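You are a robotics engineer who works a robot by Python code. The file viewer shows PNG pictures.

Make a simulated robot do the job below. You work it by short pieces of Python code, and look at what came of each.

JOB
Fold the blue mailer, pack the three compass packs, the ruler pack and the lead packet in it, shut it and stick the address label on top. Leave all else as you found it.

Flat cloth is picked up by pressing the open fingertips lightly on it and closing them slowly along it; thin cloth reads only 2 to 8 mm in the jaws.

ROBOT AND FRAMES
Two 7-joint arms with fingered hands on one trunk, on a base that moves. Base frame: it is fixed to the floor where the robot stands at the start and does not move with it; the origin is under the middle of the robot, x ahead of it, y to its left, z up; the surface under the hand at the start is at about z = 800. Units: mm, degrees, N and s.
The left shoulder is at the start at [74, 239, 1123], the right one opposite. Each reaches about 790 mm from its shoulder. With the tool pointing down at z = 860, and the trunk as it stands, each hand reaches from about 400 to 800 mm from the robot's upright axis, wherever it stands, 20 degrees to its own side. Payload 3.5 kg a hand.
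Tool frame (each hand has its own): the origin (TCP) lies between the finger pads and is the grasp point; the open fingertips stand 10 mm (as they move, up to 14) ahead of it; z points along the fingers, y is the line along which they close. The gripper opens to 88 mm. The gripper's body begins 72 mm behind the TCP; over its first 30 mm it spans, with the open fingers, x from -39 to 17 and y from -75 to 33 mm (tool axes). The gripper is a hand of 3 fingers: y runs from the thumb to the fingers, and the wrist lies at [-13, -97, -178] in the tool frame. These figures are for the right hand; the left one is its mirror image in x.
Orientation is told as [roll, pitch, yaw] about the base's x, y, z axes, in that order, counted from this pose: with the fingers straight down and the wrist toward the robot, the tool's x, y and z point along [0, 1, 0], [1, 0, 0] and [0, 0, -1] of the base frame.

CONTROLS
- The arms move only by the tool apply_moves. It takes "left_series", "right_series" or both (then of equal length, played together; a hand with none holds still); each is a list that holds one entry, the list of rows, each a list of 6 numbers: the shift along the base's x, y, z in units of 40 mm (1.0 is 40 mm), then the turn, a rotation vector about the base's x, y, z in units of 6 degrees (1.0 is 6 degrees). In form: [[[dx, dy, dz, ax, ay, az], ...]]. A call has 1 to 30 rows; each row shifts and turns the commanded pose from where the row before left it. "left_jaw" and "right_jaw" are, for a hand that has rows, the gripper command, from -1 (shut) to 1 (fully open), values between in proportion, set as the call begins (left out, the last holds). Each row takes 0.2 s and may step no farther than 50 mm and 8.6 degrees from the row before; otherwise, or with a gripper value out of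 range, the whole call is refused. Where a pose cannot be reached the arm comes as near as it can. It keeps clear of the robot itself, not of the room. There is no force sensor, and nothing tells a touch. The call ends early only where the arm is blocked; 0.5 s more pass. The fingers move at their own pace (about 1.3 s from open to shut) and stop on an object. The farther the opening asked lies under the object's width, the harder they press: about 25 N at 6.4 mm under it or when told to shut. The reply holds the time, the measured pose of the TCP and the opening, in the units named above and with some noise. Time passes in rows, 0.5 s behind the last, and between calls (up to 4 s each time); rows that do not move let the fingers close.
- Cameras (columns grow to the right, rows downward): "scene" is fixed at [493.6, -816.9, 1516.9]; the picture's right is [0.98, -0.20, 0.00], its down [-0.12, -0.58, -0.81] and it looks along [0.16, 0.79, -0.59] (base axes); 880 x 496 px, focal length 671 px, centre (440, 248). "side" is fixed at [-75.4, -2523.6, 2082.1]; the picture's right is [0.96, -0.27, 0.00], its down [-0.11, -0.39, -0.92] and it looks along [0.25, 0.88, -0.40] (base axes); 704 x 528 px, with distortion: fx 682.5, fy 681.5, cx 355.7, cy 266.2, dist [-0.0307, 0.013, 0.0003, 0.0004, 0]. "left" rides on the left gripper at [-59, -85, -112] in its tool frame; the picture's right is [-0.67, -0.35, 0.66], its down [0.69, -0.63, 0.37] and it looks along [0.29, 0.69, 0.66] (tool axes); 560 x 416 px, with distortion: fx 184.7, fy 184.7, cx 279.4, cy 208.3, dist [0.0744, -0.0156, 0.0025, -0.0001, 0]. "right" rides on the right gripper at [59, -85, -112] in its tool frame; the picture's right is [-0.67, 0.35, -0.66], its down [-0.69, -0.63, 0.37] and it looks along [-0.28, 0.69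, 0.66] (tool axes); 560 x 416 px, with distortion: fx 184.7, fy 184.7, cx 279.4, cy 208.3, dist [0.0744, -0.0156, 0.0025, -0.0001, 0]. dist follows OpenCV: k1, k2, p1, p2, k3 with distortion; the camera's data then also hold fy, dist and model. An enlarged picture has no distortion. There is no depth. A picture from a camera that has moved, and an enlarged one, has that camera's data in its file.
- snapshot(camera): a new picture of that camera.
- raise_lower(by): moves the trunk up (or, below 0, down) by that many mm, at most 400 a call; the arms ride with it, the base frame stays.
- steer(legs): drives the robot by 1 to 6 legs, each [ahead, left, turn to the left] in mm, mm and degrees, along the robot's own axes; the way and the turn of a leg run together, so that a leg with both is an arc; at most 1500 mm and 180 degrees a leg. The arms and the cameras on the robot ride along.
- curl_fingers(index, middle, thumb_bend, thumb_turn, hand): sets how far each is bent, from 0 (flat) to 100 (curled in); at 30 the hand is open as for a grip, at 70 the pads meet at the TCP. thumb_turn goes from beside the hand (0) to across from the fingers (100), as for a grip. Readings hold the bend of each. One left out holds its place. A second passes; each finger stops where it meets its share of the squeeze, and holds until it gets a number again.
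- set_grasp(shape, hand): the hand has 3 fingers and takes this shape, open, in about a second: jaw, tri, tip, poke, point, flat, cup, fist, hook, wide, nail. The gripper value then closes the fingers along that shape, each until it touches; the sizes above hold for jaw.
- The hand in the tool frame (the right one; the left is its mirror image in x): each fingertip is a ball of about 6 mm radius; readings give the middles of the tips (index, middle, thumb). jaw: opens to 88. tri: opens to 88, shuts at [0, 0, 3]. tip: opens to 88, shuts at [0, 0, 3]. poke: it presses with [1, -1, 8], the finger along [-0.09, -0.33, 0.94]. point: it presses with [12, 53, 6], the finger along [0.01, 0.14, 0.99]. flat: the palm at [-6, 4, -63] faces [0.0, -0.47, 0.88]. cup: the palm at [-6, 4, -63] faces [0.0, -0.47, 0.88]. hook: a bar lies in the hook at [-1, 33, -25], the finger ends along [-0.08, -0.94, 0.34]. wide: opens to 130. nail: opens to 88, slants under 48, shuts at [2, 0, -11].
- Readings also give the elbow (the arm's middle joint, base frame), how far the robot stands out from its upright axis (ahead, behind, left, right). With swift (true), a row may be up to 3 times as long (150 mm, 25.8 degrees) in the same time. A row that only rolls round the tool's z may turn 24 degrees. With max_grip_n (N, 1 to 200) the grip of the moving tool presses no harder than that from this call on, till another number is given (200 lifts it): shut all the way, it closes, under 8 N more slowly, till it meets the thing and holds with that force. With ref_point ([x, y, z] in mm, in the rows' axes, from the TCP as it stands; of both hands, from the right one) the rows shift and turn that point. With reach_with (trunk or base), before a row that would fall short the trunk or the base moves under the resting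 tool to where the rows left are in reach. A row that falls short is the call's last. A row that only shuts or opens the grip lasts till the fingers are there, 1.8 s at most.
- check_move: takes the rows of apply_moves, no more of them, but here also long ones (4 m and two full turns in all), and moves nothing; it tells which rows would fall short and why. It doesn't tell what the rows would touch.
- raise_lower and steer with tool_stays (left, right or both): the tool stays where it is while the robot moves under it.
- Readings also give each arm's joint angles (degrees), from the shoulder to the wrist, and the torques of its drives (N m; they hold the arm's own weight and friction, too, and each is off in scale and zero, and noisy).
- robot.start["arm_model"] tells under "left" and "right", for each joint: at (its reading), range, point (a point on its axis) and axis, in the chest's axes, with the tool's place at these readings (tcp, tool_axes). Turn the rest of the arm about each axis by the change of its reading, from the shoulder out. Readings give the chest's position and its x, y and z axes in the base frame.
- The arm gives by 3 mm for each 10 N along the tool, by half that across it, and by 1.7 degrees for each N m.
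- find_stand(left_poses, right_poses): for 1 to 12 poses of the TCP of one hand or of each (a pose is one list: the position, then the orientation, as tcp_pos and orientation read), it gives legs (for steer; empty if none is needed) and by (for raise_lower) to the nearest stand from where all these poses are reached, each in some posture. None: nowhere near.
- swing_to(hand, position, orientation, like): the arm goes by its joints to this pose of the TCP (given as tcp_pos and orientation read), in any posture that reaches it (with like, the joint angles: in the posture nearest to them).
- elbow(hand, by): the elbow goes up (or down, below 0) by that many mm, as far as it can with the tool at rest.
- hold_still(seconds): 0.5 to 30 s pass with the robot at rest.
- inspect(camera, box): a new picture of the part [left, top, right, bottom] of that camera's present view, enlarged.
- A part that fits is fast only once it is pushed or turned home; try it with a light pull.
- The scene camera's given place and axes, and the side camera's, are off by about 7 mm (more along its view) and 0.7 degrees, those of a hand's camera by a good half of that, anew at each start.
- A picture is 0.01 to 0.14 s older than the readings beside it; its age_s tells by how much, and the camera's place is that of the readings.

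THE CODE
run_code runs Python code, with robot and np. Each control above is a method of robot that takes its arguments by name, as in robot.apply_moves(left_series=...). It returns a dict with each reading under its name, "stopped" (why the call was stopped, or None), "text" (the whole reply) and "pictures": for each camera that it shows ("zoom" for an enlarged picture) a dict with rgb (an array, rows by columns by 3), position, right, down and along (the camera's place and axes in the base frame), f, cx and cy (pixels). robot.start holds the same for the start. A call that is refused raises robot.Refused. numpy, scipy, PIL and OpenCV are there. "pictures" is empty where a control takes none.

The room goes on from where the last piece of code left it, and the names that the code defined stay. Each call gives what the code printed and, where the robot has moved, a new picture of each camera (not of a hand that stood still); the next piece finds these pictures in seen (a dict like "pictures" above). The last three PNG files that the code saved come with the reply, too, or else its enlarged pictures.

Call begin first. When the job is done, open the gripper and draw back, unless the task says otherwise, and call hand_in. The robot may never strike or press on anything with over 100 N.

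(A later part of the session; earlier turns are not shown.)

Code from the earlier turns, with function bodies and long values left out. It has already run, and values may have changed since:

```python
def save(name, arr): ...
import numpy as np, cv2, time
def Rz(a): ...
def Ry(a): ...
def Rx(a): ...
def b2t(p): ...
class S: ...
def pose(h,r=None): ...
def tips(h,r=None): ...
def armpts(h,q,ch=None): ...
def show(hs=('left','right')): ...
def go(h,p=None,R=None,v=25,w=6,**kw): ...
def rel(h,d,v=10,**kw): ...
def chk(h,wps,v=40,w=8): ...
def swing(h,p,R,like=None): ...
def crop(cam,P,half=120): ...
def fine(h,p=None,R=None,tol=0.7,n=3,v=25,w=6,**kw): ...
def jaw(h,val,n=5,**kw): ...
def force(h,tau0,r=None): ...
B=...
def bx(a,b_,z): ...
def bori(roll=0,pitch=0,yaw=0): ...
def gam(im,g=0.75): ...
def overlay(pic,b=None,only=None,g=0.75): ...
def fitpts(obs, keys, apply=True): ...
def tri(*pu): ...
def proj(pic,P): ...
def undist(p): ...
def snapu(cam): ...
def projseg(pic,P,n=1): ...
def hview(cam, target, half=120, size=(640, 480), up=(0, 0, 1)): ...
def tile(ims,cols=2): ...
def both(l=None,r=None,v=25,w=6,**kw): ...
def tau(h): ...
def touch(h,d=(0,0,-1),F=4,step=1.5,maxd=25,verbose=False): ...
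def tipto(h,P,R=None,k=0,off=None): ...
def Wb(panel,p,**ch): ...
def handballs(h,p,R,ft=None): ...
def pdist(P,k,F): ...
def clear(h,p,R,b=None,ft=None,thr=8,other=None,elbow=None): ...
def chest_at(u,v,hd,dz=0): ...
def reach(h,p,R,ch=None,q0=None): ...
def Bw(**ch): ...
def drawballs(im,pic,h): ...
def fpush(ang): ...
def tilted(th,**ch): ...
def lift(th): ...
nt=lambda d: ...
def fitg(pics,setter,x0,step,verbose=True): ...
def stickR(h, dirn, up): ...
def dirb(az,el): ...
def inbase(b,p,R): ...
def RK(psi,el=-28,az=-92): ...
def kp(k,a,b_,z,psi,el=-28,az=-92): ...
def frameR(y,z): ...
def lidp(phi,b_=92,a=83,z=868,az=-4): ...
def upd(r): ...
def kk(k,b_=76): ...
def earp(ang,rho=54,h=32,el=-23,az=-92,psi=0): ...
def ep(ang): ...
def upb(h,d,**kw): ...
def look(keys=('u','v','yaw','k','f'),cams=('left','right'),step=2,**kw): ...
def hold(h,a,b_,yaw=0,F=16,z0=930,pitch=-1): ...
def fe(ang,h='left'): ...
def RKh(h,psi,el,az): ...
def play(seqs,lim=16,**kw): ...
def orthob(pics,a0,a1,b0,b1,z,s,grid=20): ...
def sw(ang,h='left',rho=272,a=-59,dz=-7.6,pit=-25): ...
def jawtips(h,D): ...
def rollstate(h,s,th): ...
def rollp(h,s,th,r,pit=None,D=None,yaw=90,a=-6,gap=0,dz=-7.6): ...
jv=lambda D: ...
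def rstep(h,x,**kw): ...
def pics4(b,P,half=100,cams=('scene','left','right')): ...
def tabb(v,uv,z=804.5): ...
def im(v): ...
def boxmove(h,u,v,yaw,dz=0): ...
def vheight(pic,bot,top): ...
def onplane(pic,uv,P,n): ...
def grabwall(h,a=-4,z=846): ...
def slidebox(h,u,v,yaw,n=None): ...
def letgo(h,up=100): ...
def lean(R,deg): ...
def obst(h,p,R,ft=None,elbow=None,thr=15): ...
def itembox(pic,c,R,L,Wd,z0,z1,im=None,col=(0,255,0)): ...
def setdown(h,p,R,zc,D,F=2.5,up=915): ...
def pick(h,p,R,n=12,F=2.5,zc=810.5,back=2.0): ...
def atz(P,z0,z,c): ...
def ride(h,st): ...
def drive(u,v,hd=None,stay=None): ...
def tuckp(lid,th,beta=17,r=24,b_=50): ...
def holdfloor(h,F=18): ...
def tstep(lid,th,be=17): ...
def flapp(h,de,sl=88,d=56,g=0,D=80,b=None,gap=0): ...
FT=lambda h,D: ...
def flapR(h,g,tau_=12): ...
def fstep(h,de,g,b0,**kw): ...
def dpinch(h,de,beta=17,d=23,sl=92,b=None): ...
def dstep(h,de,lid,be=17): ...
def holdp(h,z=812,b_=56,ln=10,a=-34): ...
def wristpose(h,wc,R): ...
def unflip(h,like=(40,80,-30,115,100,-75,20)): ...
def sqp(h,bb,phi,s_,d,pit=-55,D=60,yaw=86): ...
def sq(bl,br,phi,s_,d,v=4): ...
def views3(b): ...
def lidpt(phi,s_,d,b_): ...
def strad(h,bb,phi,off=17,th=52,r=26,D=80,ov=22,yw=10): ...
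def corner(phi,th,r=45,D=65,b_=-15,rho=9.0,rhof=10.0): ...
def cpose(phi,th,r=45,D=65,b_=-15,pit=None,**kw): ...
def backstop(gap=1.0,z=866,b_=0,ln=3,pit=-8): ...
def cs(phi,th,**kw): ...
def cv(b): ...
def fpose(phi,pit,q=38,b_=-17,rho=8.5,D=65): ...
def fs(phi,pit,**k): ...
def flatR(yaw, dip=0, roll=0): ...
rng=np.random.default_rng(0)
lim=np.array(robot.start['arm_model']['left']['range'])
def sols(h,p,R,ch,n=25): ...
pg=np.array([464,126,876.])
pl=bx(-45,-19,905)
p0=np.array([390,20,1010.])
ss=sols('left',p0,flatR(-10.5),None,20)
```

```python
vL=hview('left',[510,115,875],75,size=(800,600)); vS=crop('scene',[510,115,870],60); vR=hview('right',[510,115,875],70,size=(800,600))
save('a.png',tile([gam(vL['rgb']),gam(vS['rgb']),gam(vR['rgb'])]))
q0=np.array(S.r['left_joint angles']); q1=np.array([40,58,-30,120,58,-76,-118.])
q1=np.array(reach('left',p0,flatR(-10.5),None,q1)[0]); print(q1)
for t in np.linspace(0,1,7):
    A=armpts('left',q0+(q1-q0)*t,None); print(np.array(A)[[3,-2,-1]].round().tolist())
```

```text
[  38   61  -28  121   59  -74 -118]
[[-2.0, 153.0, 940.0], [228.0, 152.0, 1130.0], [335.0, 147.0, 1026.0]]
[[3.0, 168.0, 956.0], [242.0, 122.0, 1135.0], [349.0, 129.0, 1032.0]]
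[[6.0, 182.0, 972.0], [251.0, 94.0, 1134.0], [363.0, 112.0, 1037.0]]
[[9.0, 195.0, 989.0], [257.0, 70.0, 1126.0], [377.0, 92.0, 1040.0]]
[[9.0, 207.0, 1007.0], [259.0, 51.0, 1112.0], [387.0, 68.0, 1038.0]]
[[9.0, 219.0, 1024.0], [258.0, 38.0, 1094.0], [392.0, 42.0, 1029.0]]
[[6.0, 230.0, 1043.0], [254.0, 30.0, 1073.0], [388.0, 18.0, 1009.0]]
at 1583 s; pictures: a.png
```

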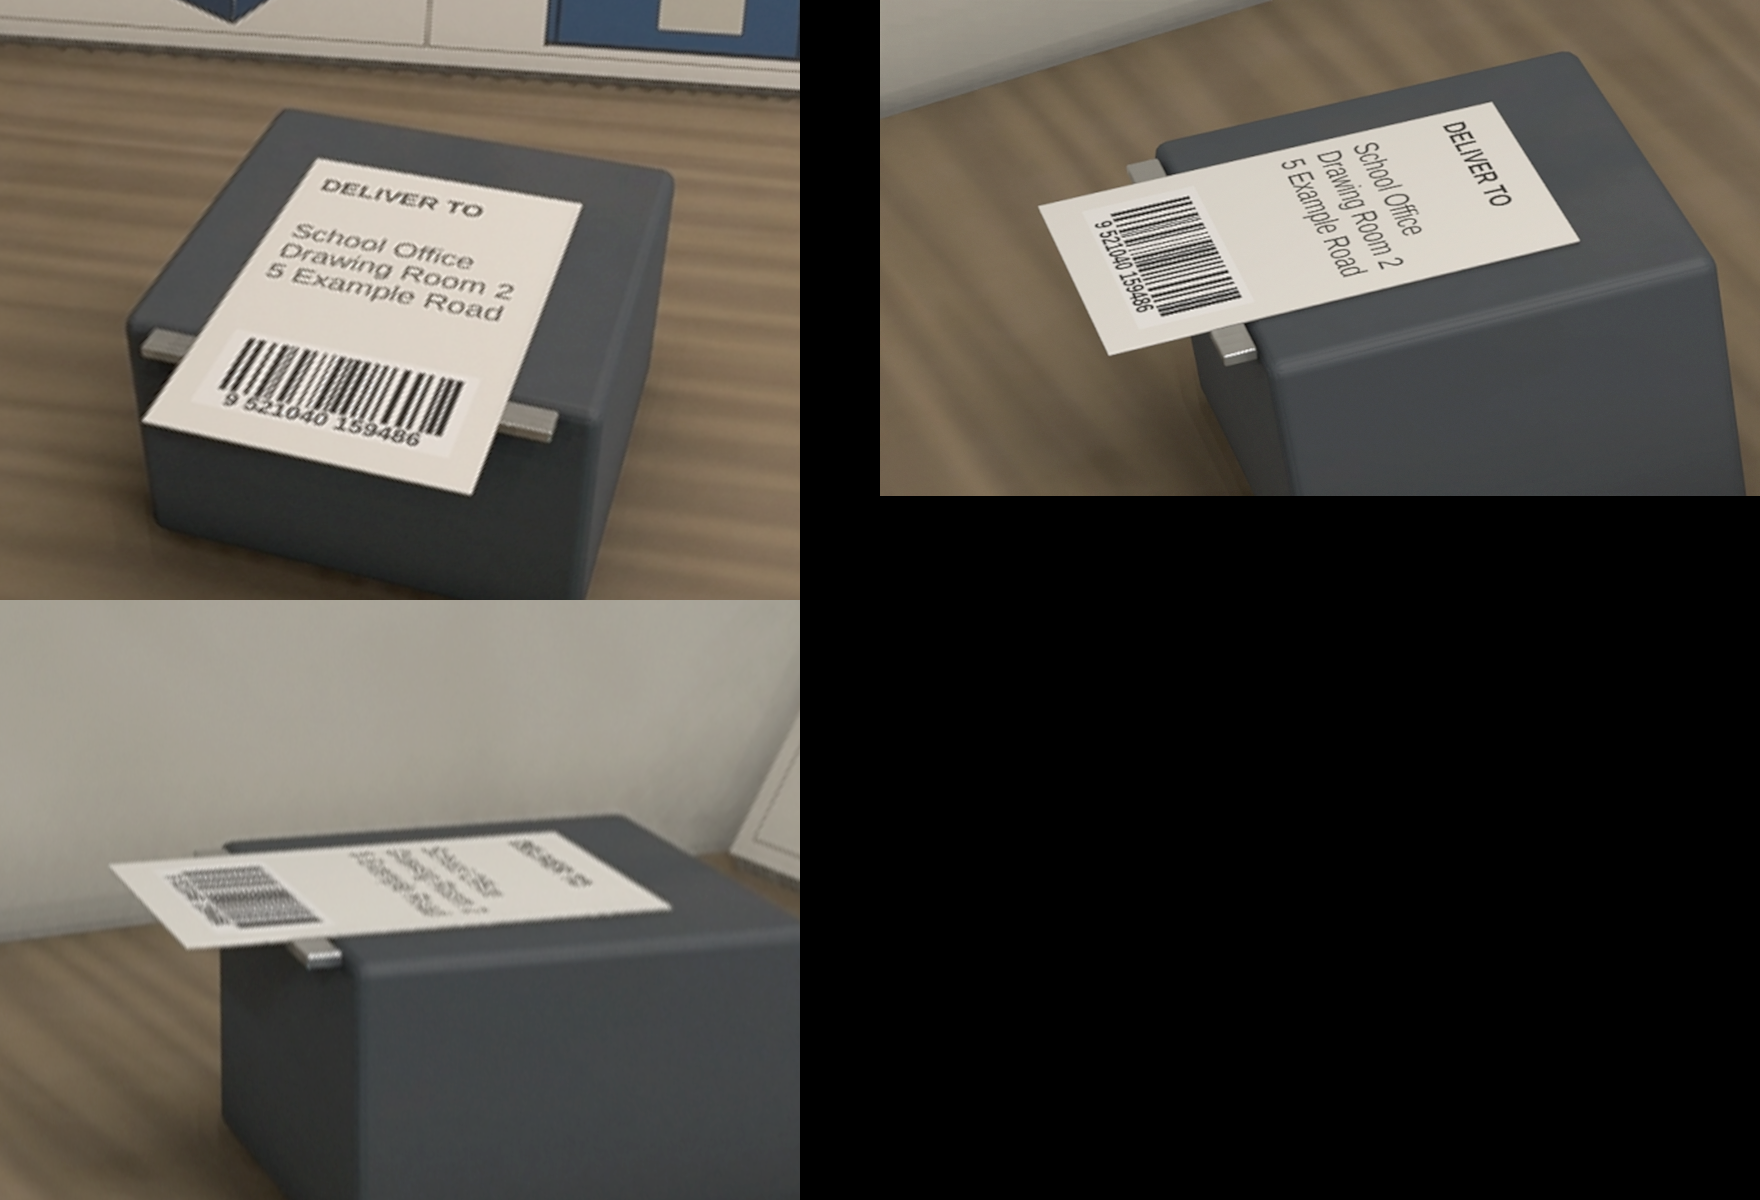

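```python
pL=[(143,421),(472,495),(582,204),(317,158)]; pS=[(1039,206),(1109,355),(1580,240),(1493,102)]; pR=[(108,865),(188,949),(671,908),(554,832)]
pS=[(x-880,y) for x,y in pS]; pR=[(x,y-600) for x,y in pR]
for nm,cs_ in (('LS',[(vL,pL),(vS,pS)]),('LR',[(vL,pL),(vR,pR)]),('all',[(vL,pL),(vS,pS),(vR,pR)])):
    LC=np.array([tri(*[(v,p[i]) for v,p in cs_]) for i in range(4)]); print(nm,LC.round(1).tolist(),[np.linalg.norm(LC[i]-LC[(i+1)%4]).round(1) for i in range(4)])
print('bar',tri((vL,(555,413)),(vS,(1255-880,347)),(vR,(341,353))), tri((vL,(550,432)),(vS,(1224-880,357)),(vR,(308,357))))
d=(LC[2]+LC[3]-LC[0]-LC[1])/2; lyaw=np.degrees(np.arctan2(d[1],d[0])); Ec=(LC[0]+LC[1])/2; print(lyaw,Ec)
swing('left',p0,flatR(-10.5),like=q1.tolist())
show()
dl=Rz(lyaw)@np.array([1.,0,0])
wp=[(Ec-60*dl+[0,0,50],flatR(lyaw)),(Ec-50*dl,flatR(lyaw)),(Ec+12*dl,flatR(lyaw))]
print(chk('left',wp))
```

```text
LS [[459.3, 167.6, 875.3], [445.0, 91.9, 875.6], [556.7, 70.8, 876.4], [571.2, 146.0, 876.0]] [np.float64(77.0), np.float64(113.7), np.float64(76.6), np.float64(113.9)]
LR [[457.7, 166.6, 877.6], [444.1, 91.6, 876.9], [556.0, 70.7, 877.1], [570.1, 145.7, 877.5]] [np.float64(76.2), np.float64(113.8), np.float64(76.3), np.float64(114.3)]
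all [[458.6, 166.8, 876.9], [444.7, 91.6, 876.5], [556.4, 70.8, 876.9], [570.6, 145.7, 877.0]] [np.float64(76.4), np.float64(113.7), np.float64(76.3), np.float64(114.0)]
bar [473.6  75.  875.8] [466.3  75.9 875.9]
-10.617436794356518 [451.6 129.2 876.7]
code200:7: UserWarning: Gimbal lock detected. Setting third angle to zero since it is not possible to uniquely determine all angles.
  swing('left',p0,flatR(-10.5),like=q1.tolist())
left [ 390.8   19.7 1010. ] [  15.7   89.9 -174.9]  err [ 0.8 -0.3  0. ] 0.1 w 85.6 bend [31.0, 30.0, 33.0, 97.0] q [40, 64, -31, 122, 59, -72, -115]
right [ 318.1 -499.4 1021.2] [  0.2 -34.9  29.2]  err [0.4 0.1 0. ] 0.0 w 87.0 bend [31.0, 31.0, 30.0, 97.0] q [20, 108, -32, 137, -13, -25, 123]
every row is in reach
left fingertips at the last pose, as now bent (base frame): [[372.0, 310.0, 828.0], [377.0, 295.0, 827.0], [373.0, 305.0, 928.0]]
at 1586 s; pictures: scene, left, side
```

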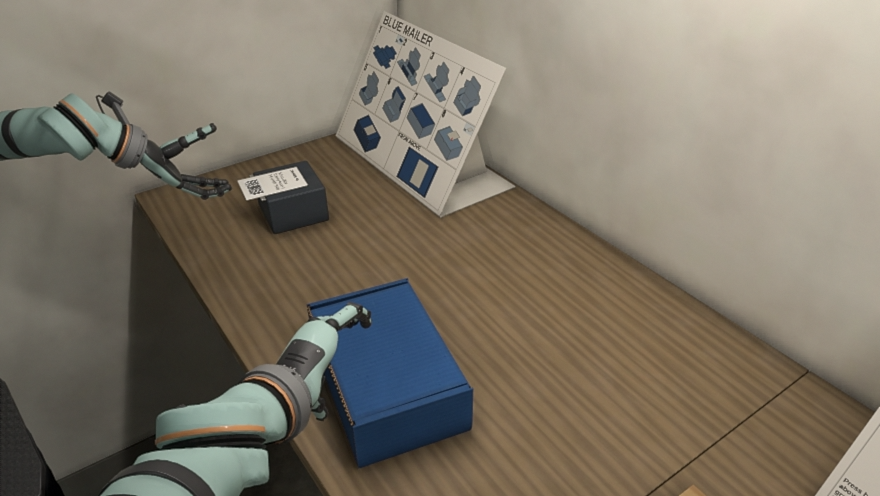

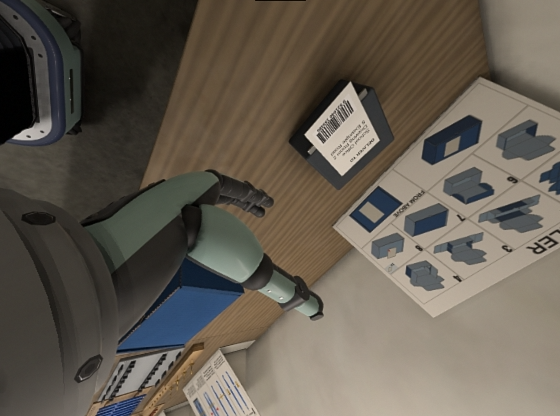

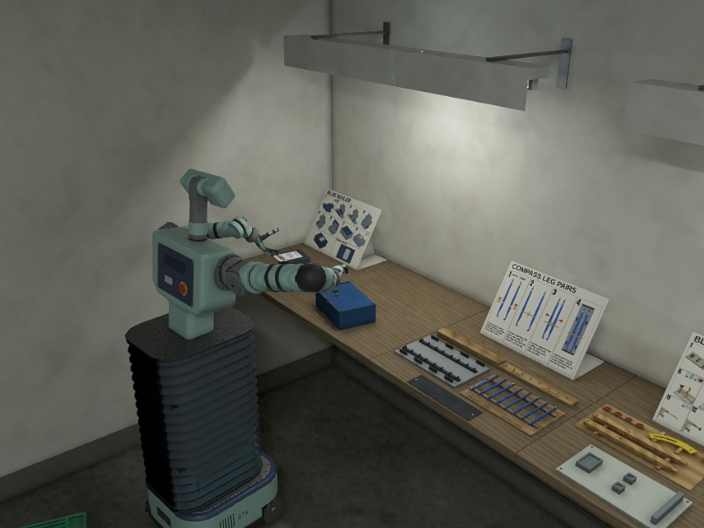

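```python
def elb(h): return b2t(S.r[h+'_elbow']).round()
RL=flatR(lyaw)
go('left',Ec-50*dl+[0,0,50],RL,v=25,left_jaw=jv(42)); print(elb('left'))
fine('left',Ec-22*dl,RL,v=12); print(elb('left')); show()
print((tips('left')-Ec)@Rz(lyaw))
vL=hview('left',Ec,50,size=(800,600)); vS=crop('scene',Ec,45); vR=hview('right',Ec,50,size=(800,600))
def lab(v,C=None):
    im=overlay(v,B,only=['none']); uv=proj(v,LC if C is None else C); cv2.polylines(im,[np.round(uv*8).astype(np.int32)],True,(255,0,0),1,cv2.LINE_AA,3); return im
save('a.png',tile([lab(vL),lab(vS),lab(vR)]))
```

```text
[ -42.  257. 1061.]
[ -20.  235. 1025.]
left [428.3 134.1 877.2] [  49.4   89.7 -141.2]  err [ 0.2  1.4 -0.8] 0.3 w 27.8 bend [56.0, 57.0, 58.0, 100.0] q [30, 62, -34, 93, 56, -36, -148]
right [ 318.1 -499.1 1021.3] [  0.2 -34.9  29.2]  err [0.3 0.3 0.1] 0.0 w 87.0 bend [31.0, 31.0, 30.0, 97.0] q [20, 108, -32, 137, -13, -25, 122]
[[-19.8   4.9 -19.6]
 [-21.1  -8.7 -19.7]
 [-20.1   0.3  20.9]]
at 1590 s; pictures: scene, left, side, a.png
```

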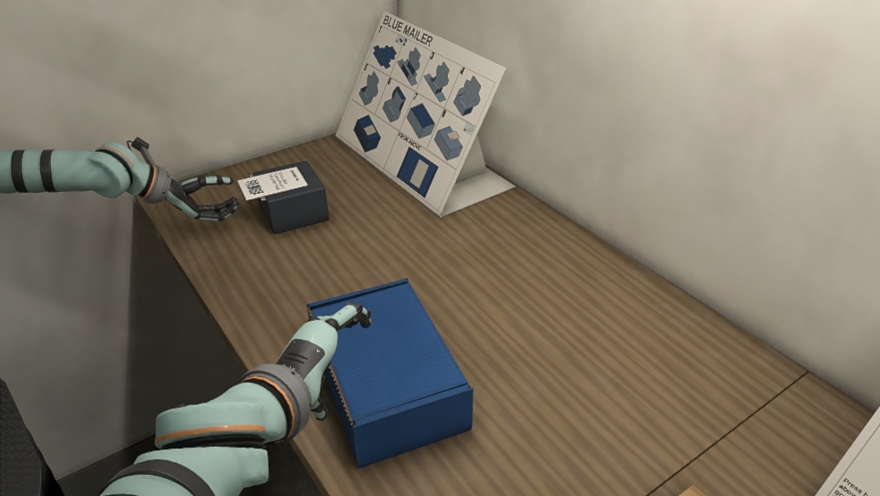

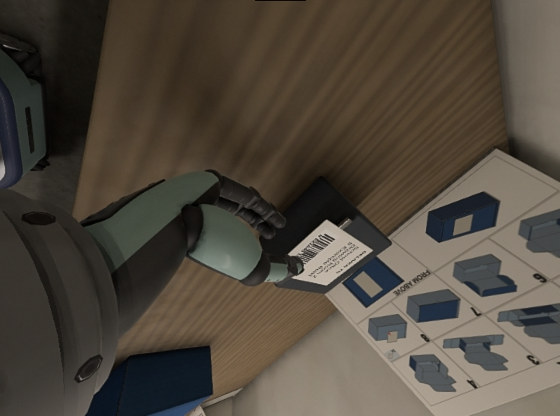

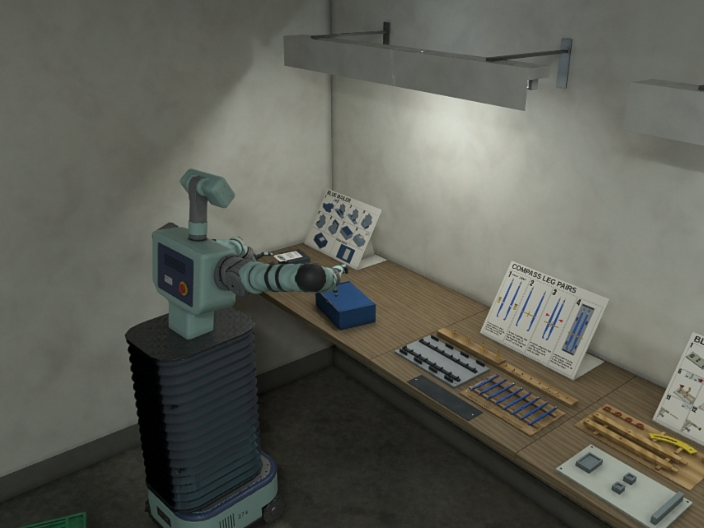

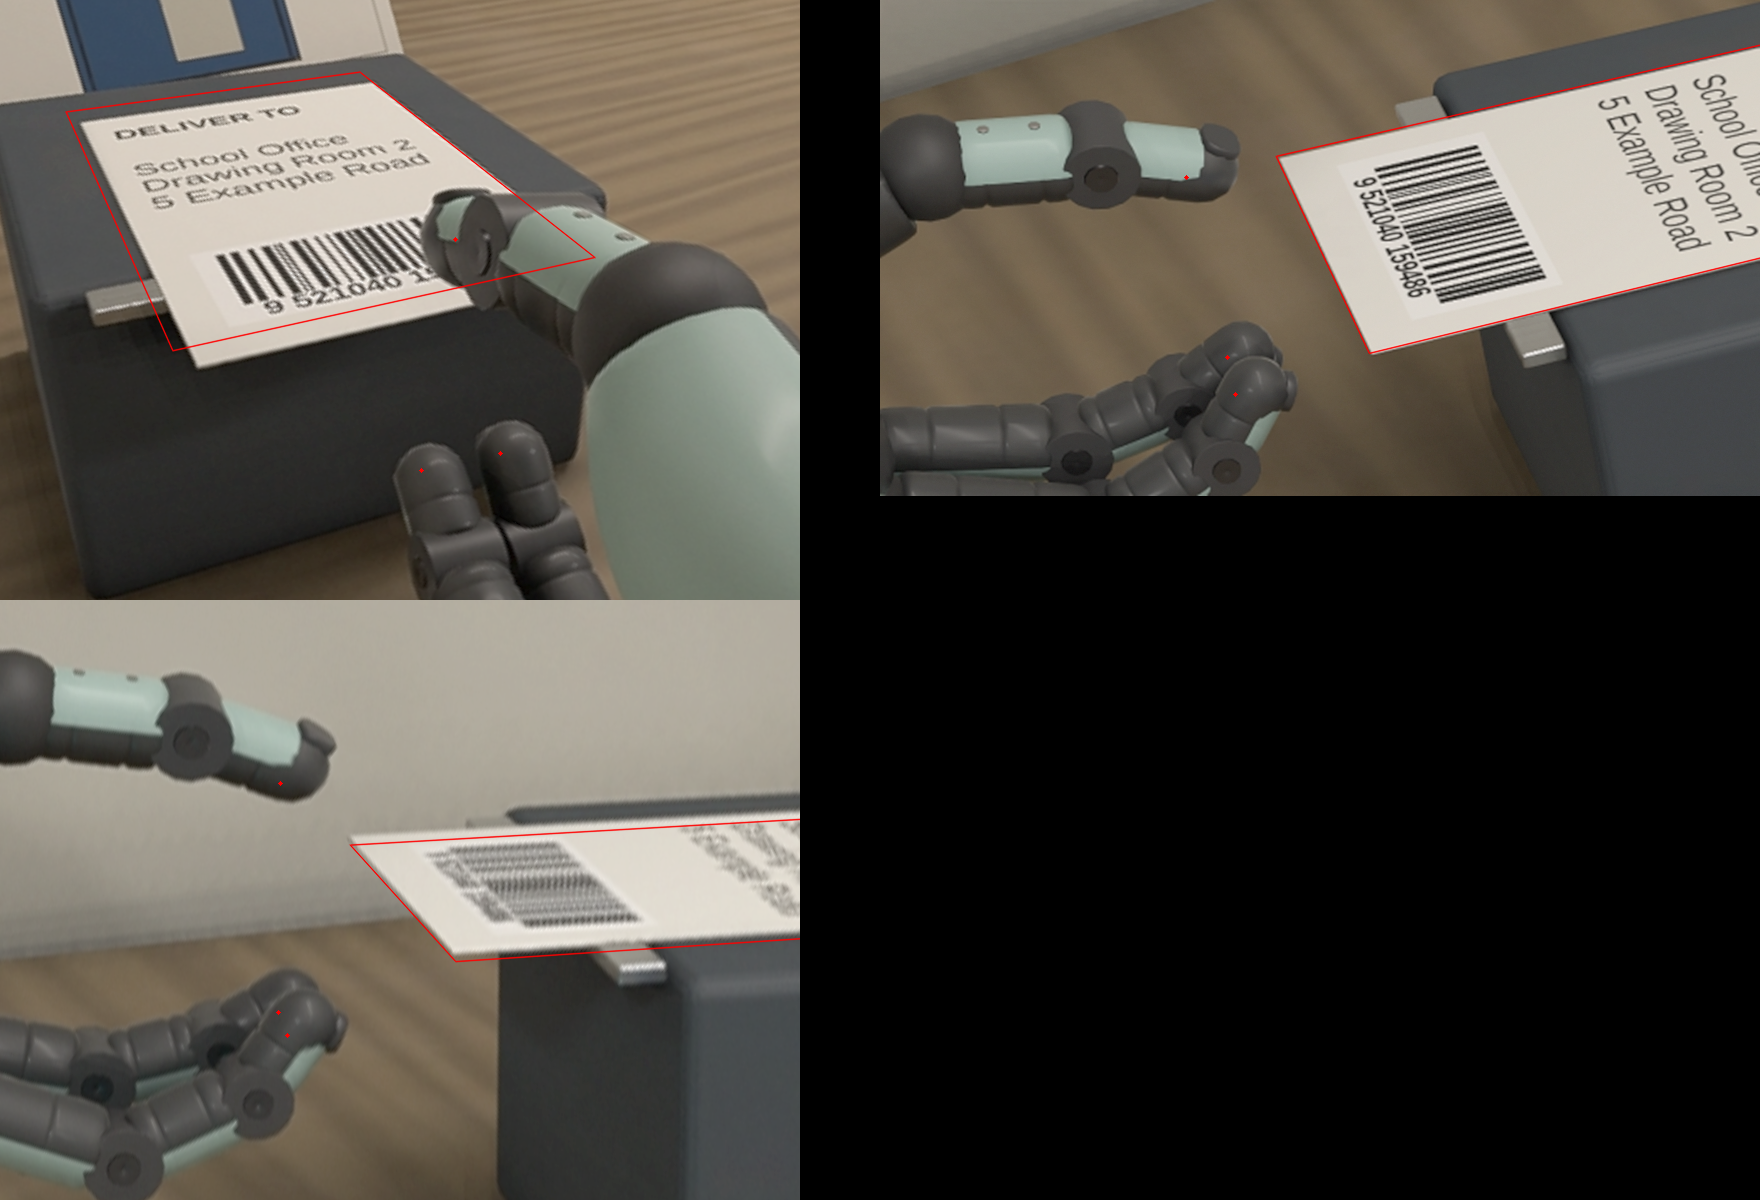

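```python
nl=Rz(lyaw)@np.array([0,1.,0])
G=Ec+6.5*dl-2*nl+[0,0,-2]
print(fine('left',G,RL,v=6))
jaw('left',jv(26),n=5)
print((tips('left')-Ec)@Rz(lyaw))
def lv():
    vL=hview('left',Ec+10*dl,45,size=(800,600)); vS=crop('scene',Ec+10*dl,40); vR=hview('right',Ec+10*dl,35,size=(800,600))
    save('a.png',tile([lab(vL),lab(vS),lab(vR)])); return vL,vS,vR
_=lv()
```

```text
[ 1.8 -1.3  1. ]
[[ 12.4   2.1 -14.2]
 [ 12.2 -12.1 -14.7]
 [ 11.   -2.9  11.5]]
at 1595 s; pictures: scene, left, side, a.png
```

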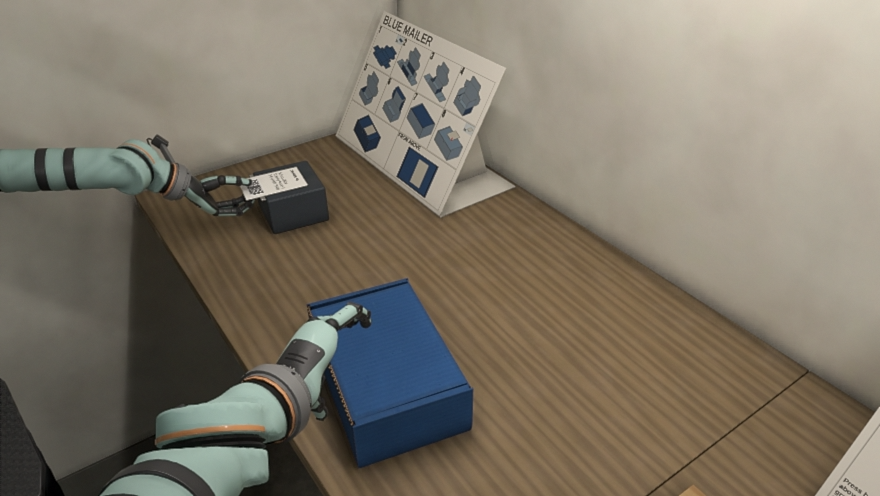

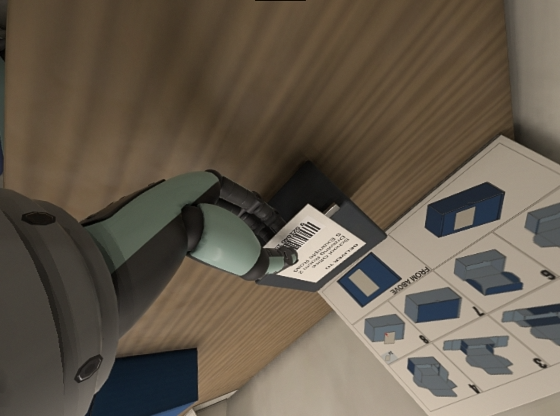

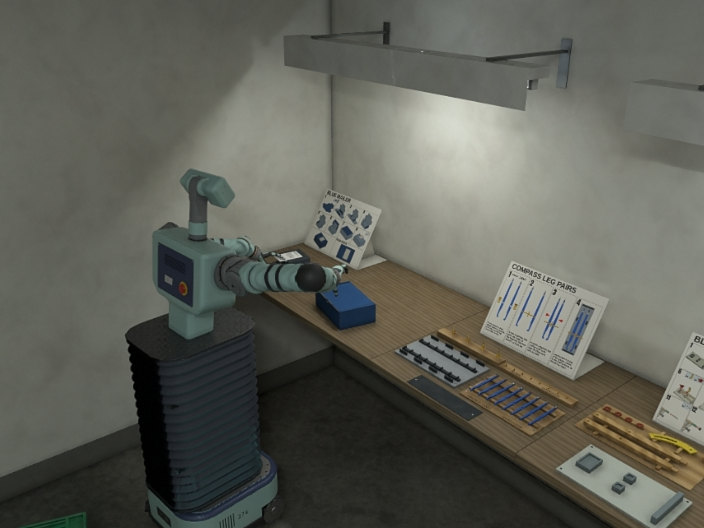

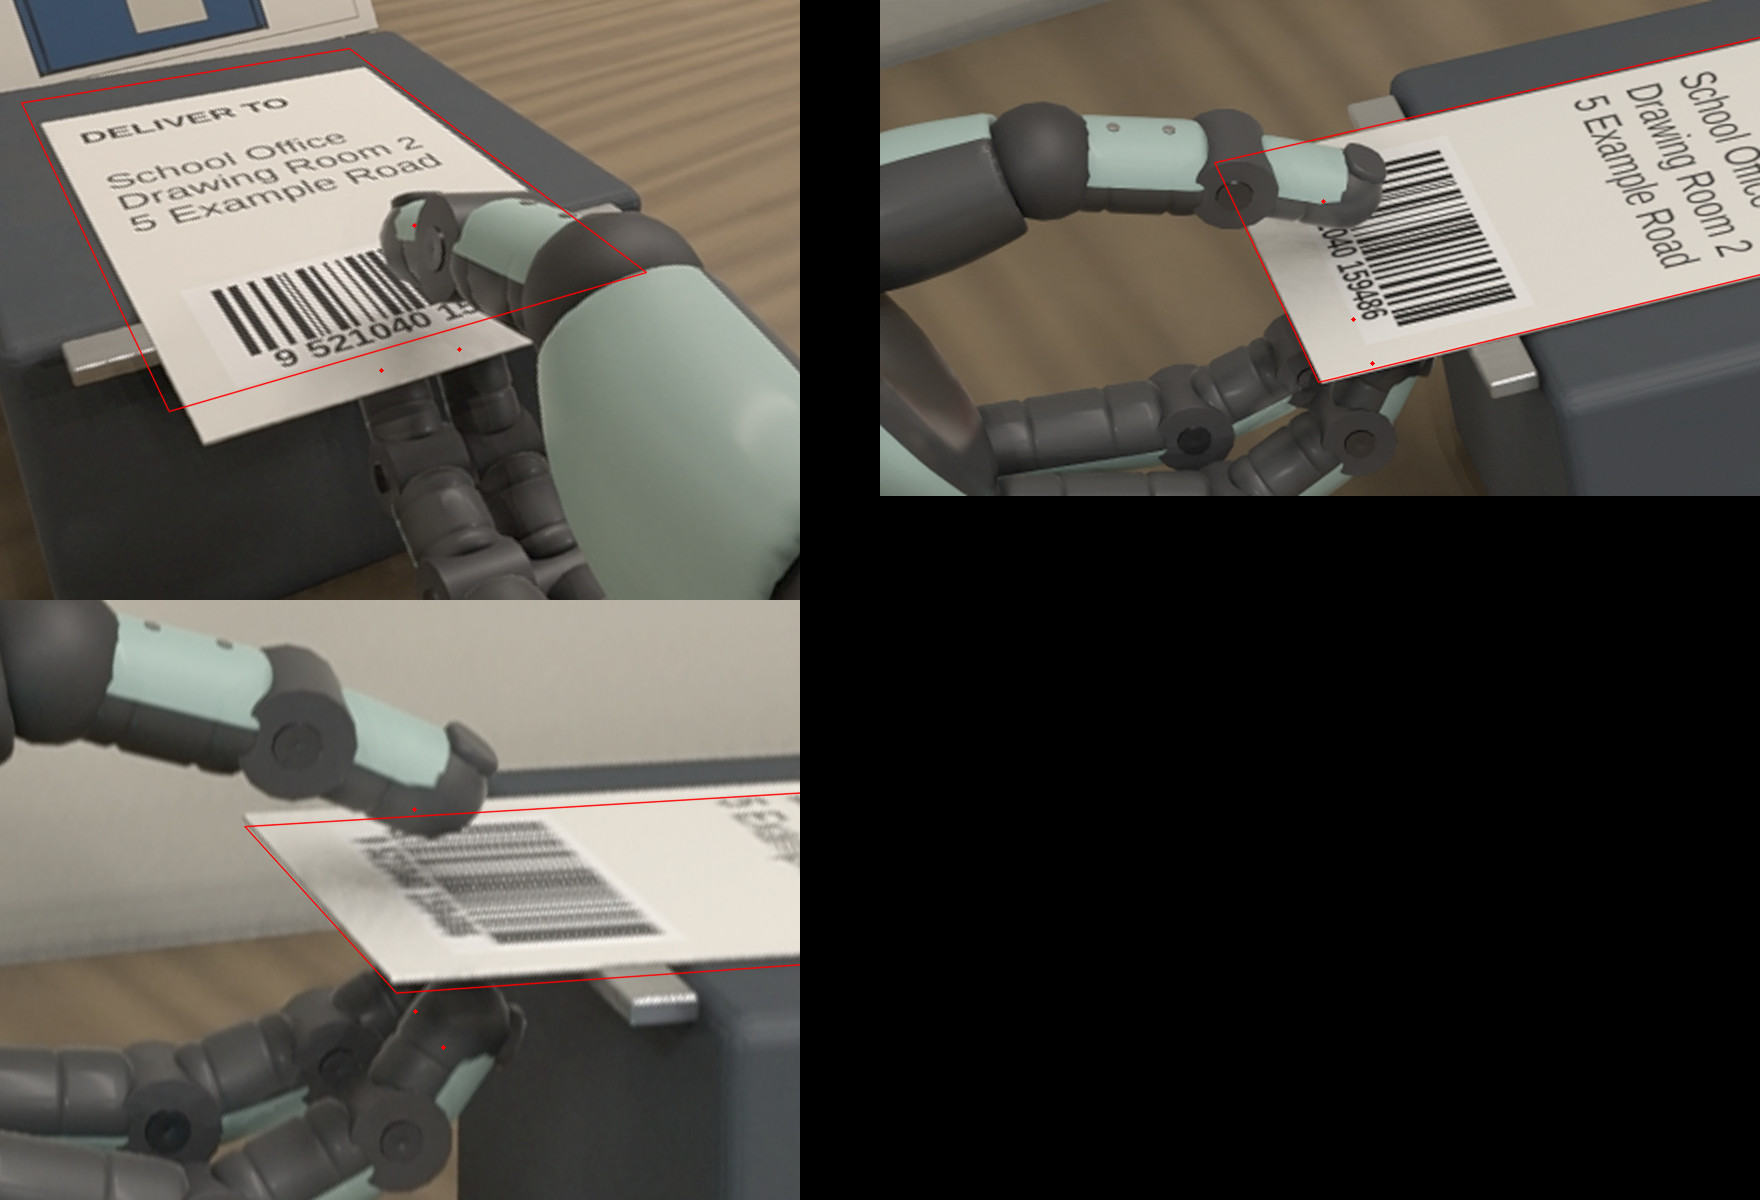

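```python
rel('left',-1.2*dl,v=2)
tl=tau('left')
jaw('left',-1,n=8,max_grip_n=12)
show(); print((tips('left')-Ec)@Rz(lyaw),force('left',tl))
_=lv()
```

```text
left [459.  125.4 873.2] [  50.2   89.7 -140.4]  err [ 0.6  1.4 -2.2] 0.3 w 0.0 bend [71.0, 71.0, 71.0, 100.0] q [36, 58, -37, 87, 58, -36, -151]
right [ 318.2 -499.1 1021.2] [  0.2 -34.9  29.2]  err [0.5 0.3 0. ] 0.0 w 87.0 bend [31.0, 31.0, 30.0, 97.0] q [20, 108, -32, 137, -13, -25, 123]
[[ 11.    1.4  -6. ]
 [ 10.7 -11.6  -7.8]
 [  9.3  -3.1   1.2]] [-0.6  0.6  1.2]
at 1598 s; pictures: scene, left, side, a.png
```

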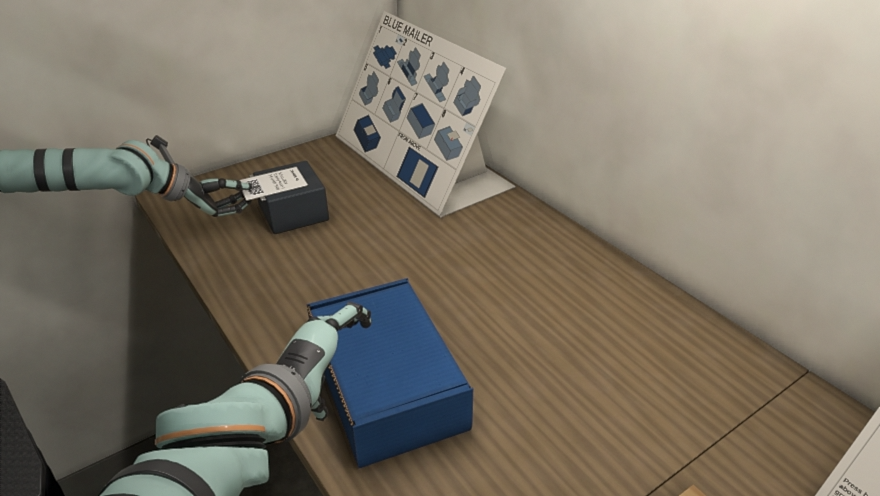

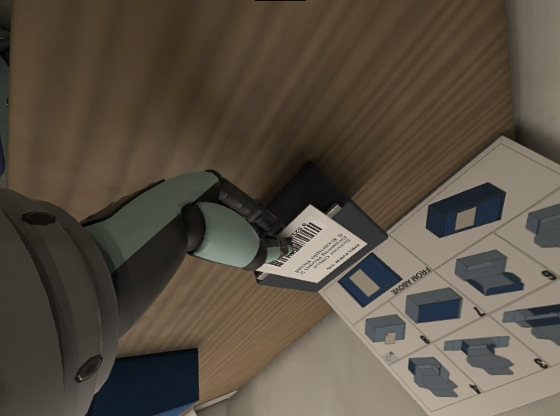

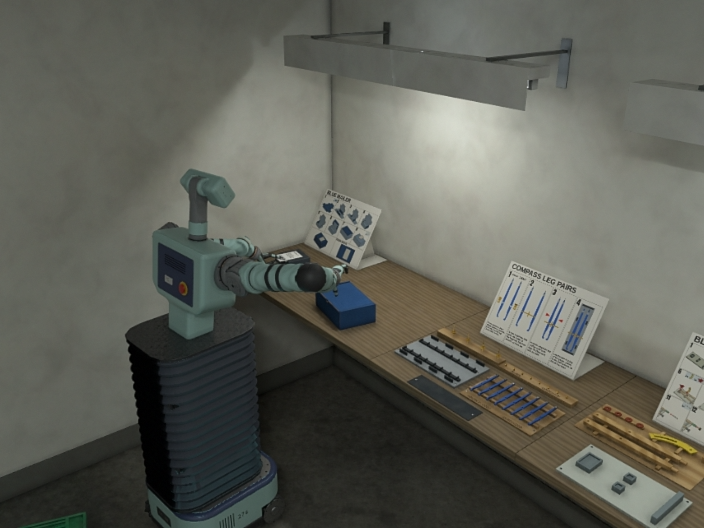

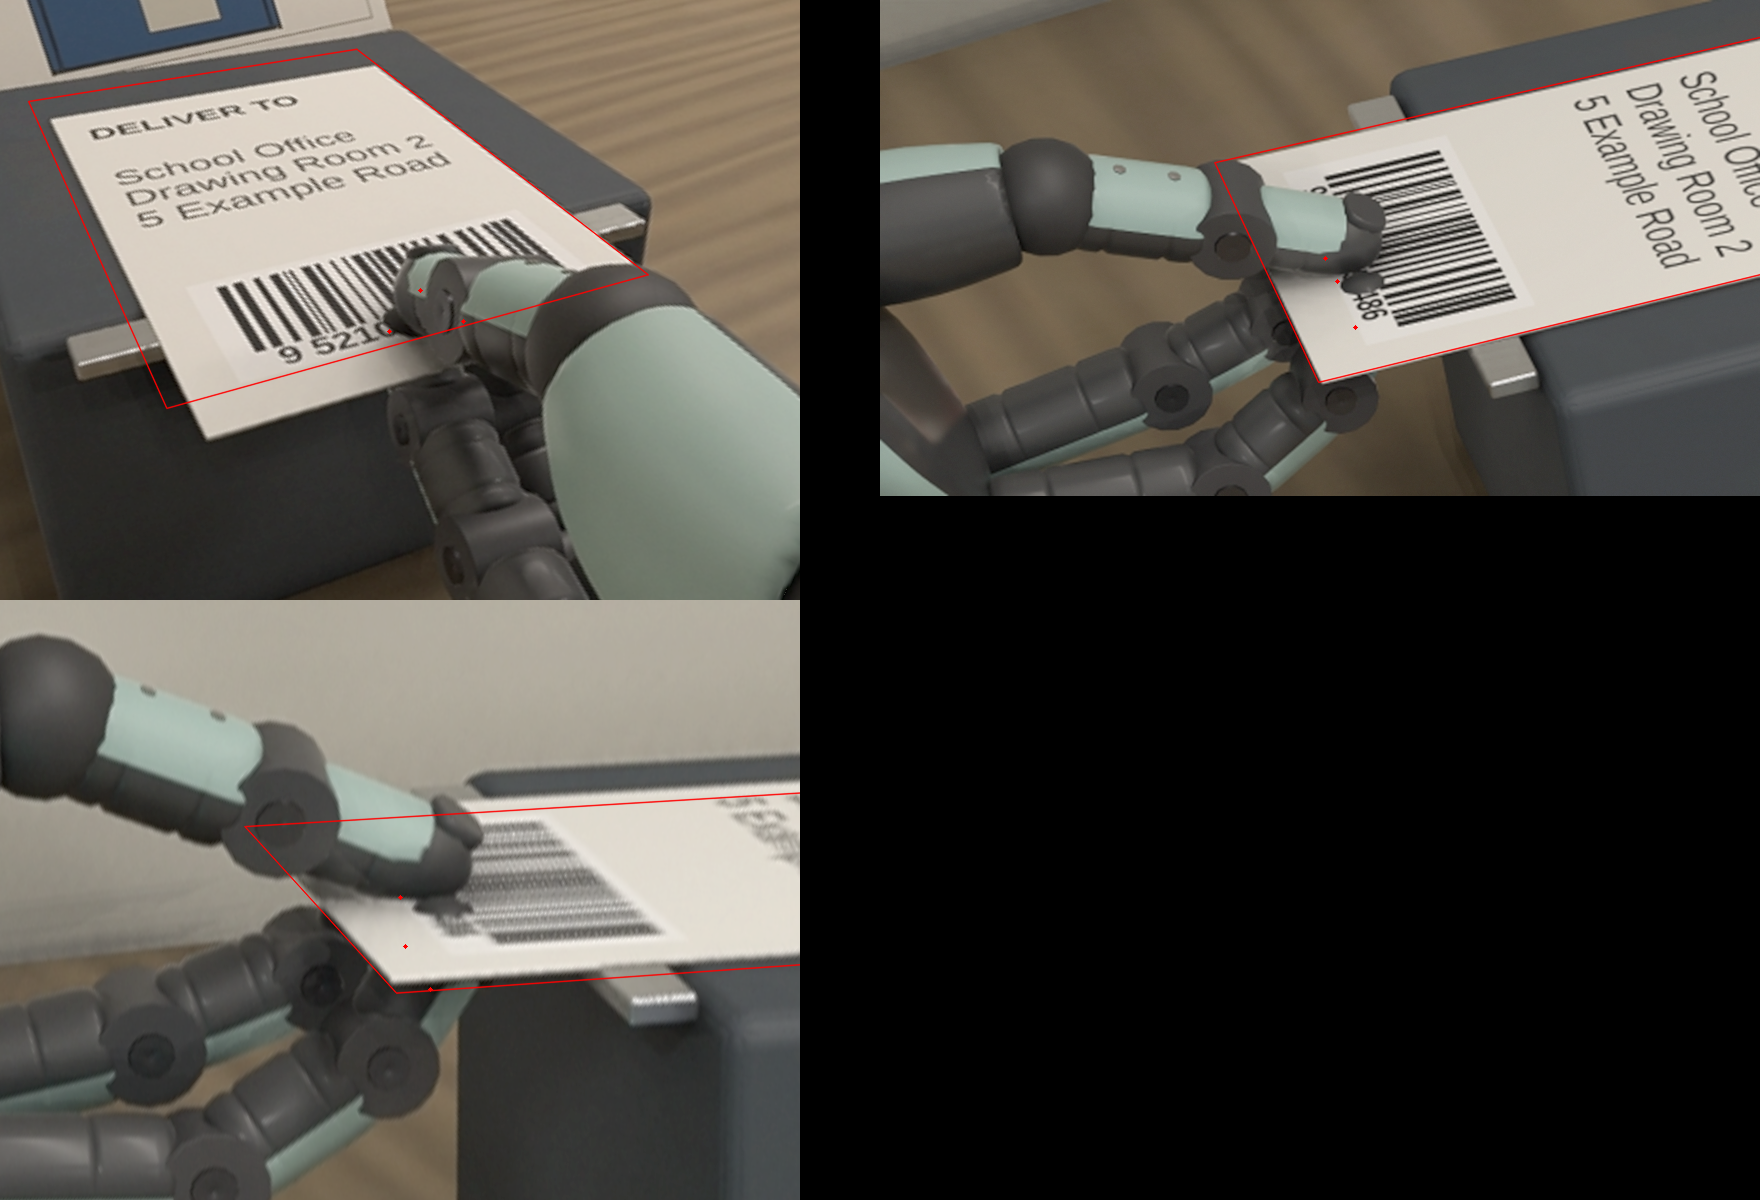

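```python
tl=tau('left')
for i in range(4):
    rel('left',-3*dl+[0,0,0.7],v=3); print((pose('left')[0]-Ec)@Rz(lyaw),force('left',tl)@Rz(lyaw))
_=lv()
```

```text
[ 7.5 -2.3 -3.5] [ 7.4 -0.3 -2.5]
[ 2.  -1.6 -0.2] [-2.  -0.2 -0.2]
[-1.9 -2.2 -1.5] [-0.4 -0.8 -1.1]
[-4.6 -2.   0.6] [ 2.2  0.4 -1.9]
at 1600 s; pictures: scene, left, side, a.png
```

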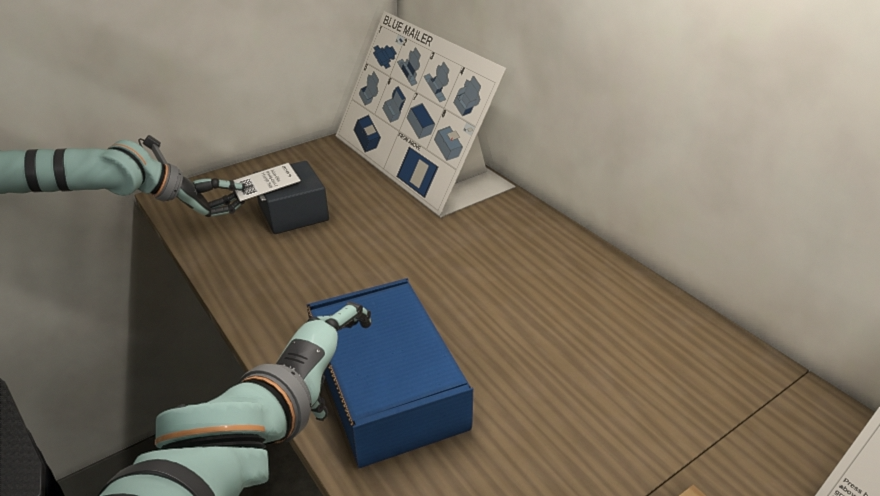

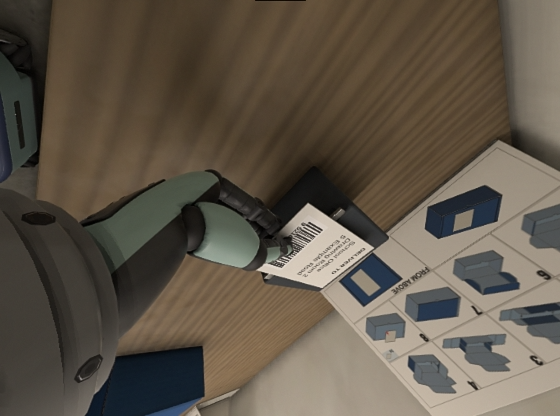

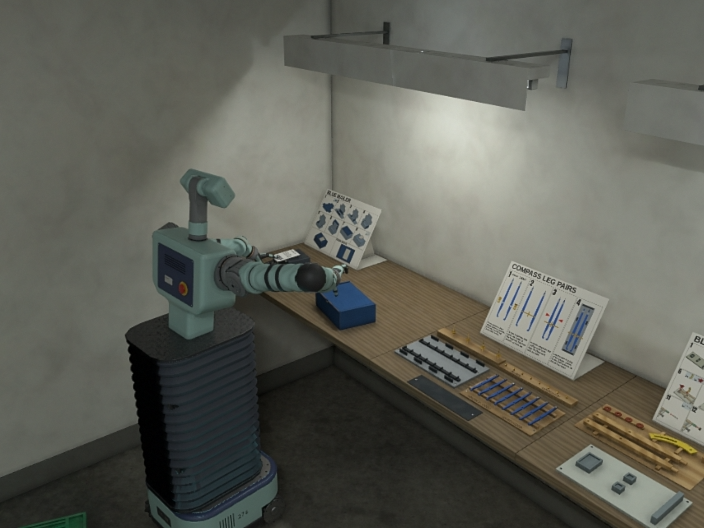

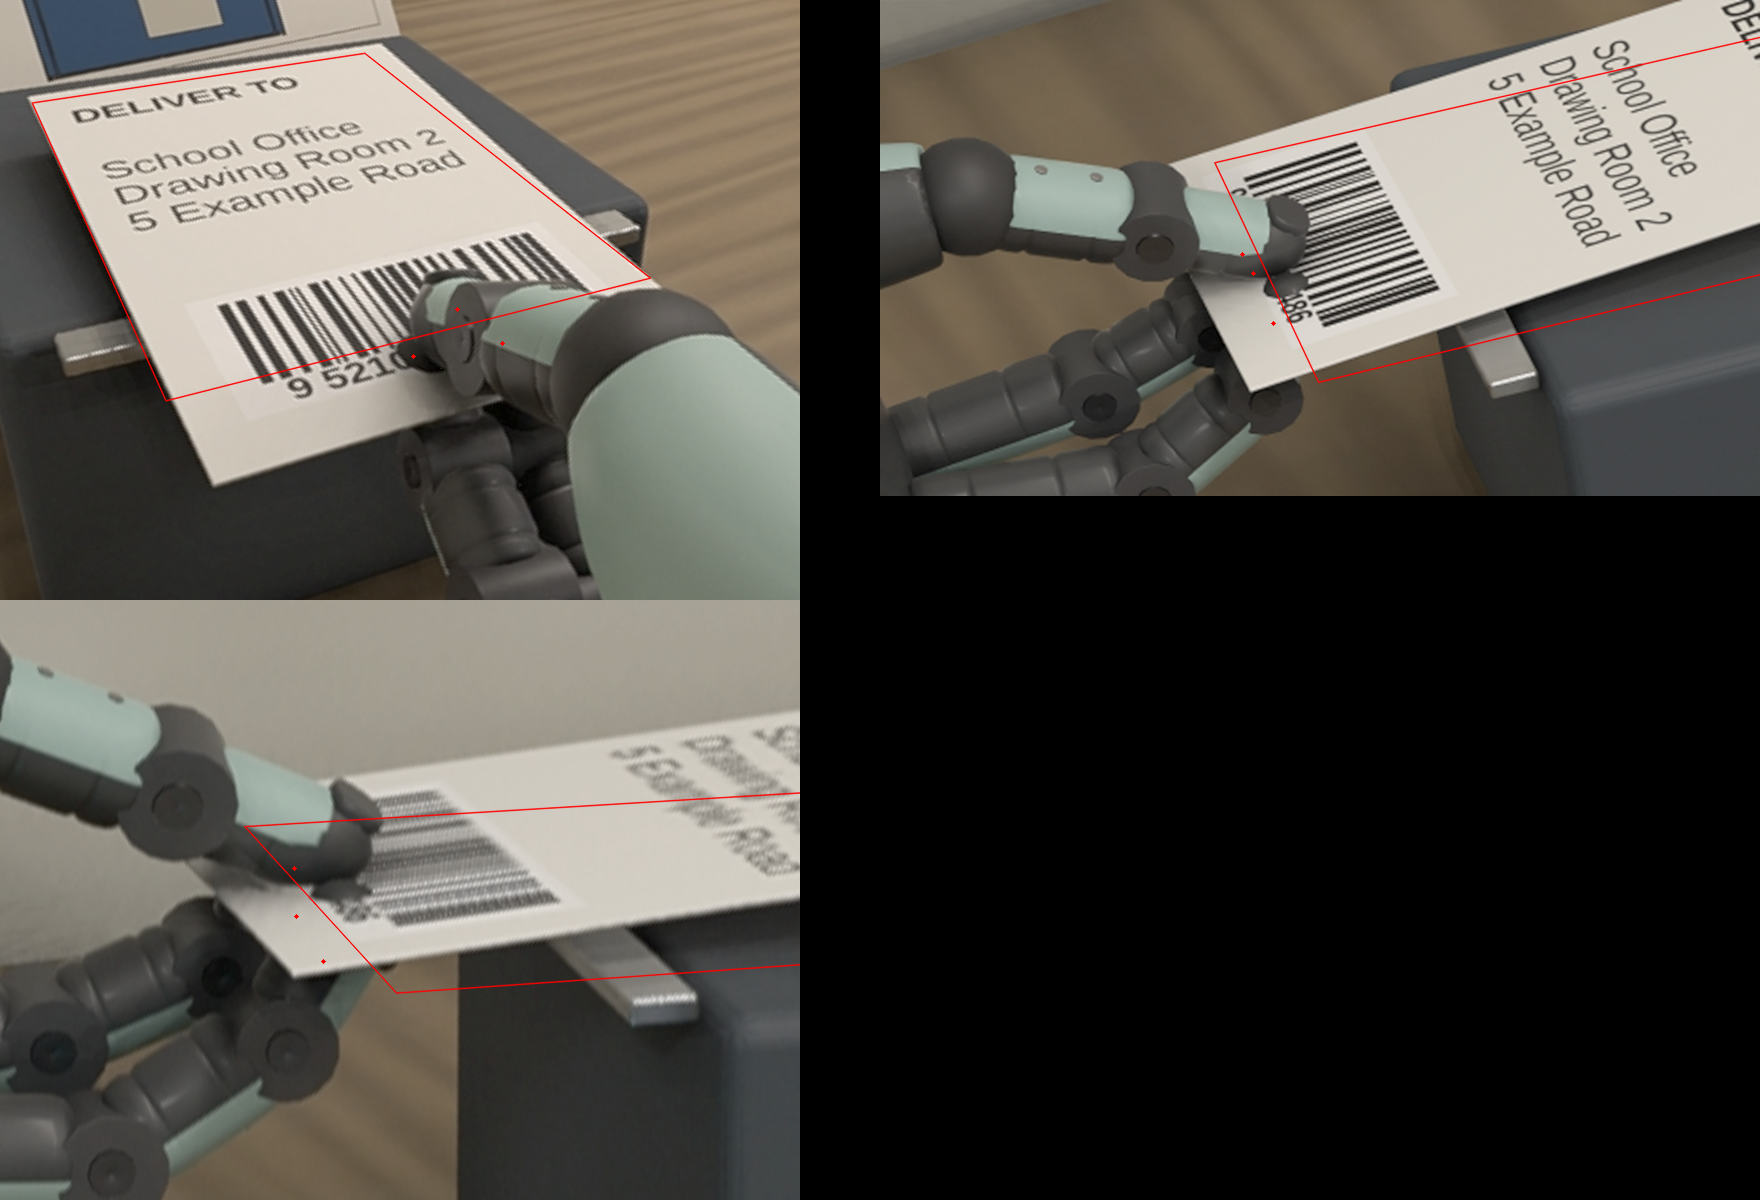

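```python
rel('left',-8*dl+[0,0,20],v=6)
rel('left',-10*dl+[0,-10,50],v=12)
p,R=pose('left')[:2]; c=p+R@np.array([0,-5,48.])
vL=hview('left',c,60,size=(800,600)); vS=crop('scene',c,55); vR=hview('right',c,55,size=(800,600))
PL=pose('left')
save('a.png',tile([gam(vL['rgb']),gam(vS['rgb']),gam(vR['rgb'])])); show()
```

```text
left [428.  119.7 947.3] [  47.7   89.8 -142.9]  err [-0.9  0.1 -0.9] 0.2 w 0.0 bend [71.0, 71.0, 71.0, 100.0] q [34, 67, -31, 102, 62, -47, -141]
right [ 317.7 -498.5 1021.1] [  0.2 -35.   29.3]  err [-0.   0.9 -0.1] 0.1 w 87.0 bend [31.0, 31.0, 30.0, 97.0] q [20, 108, -31, 137, -13, -25, 123]
at 1603 s; pictures: scene, left, side, a.png
```

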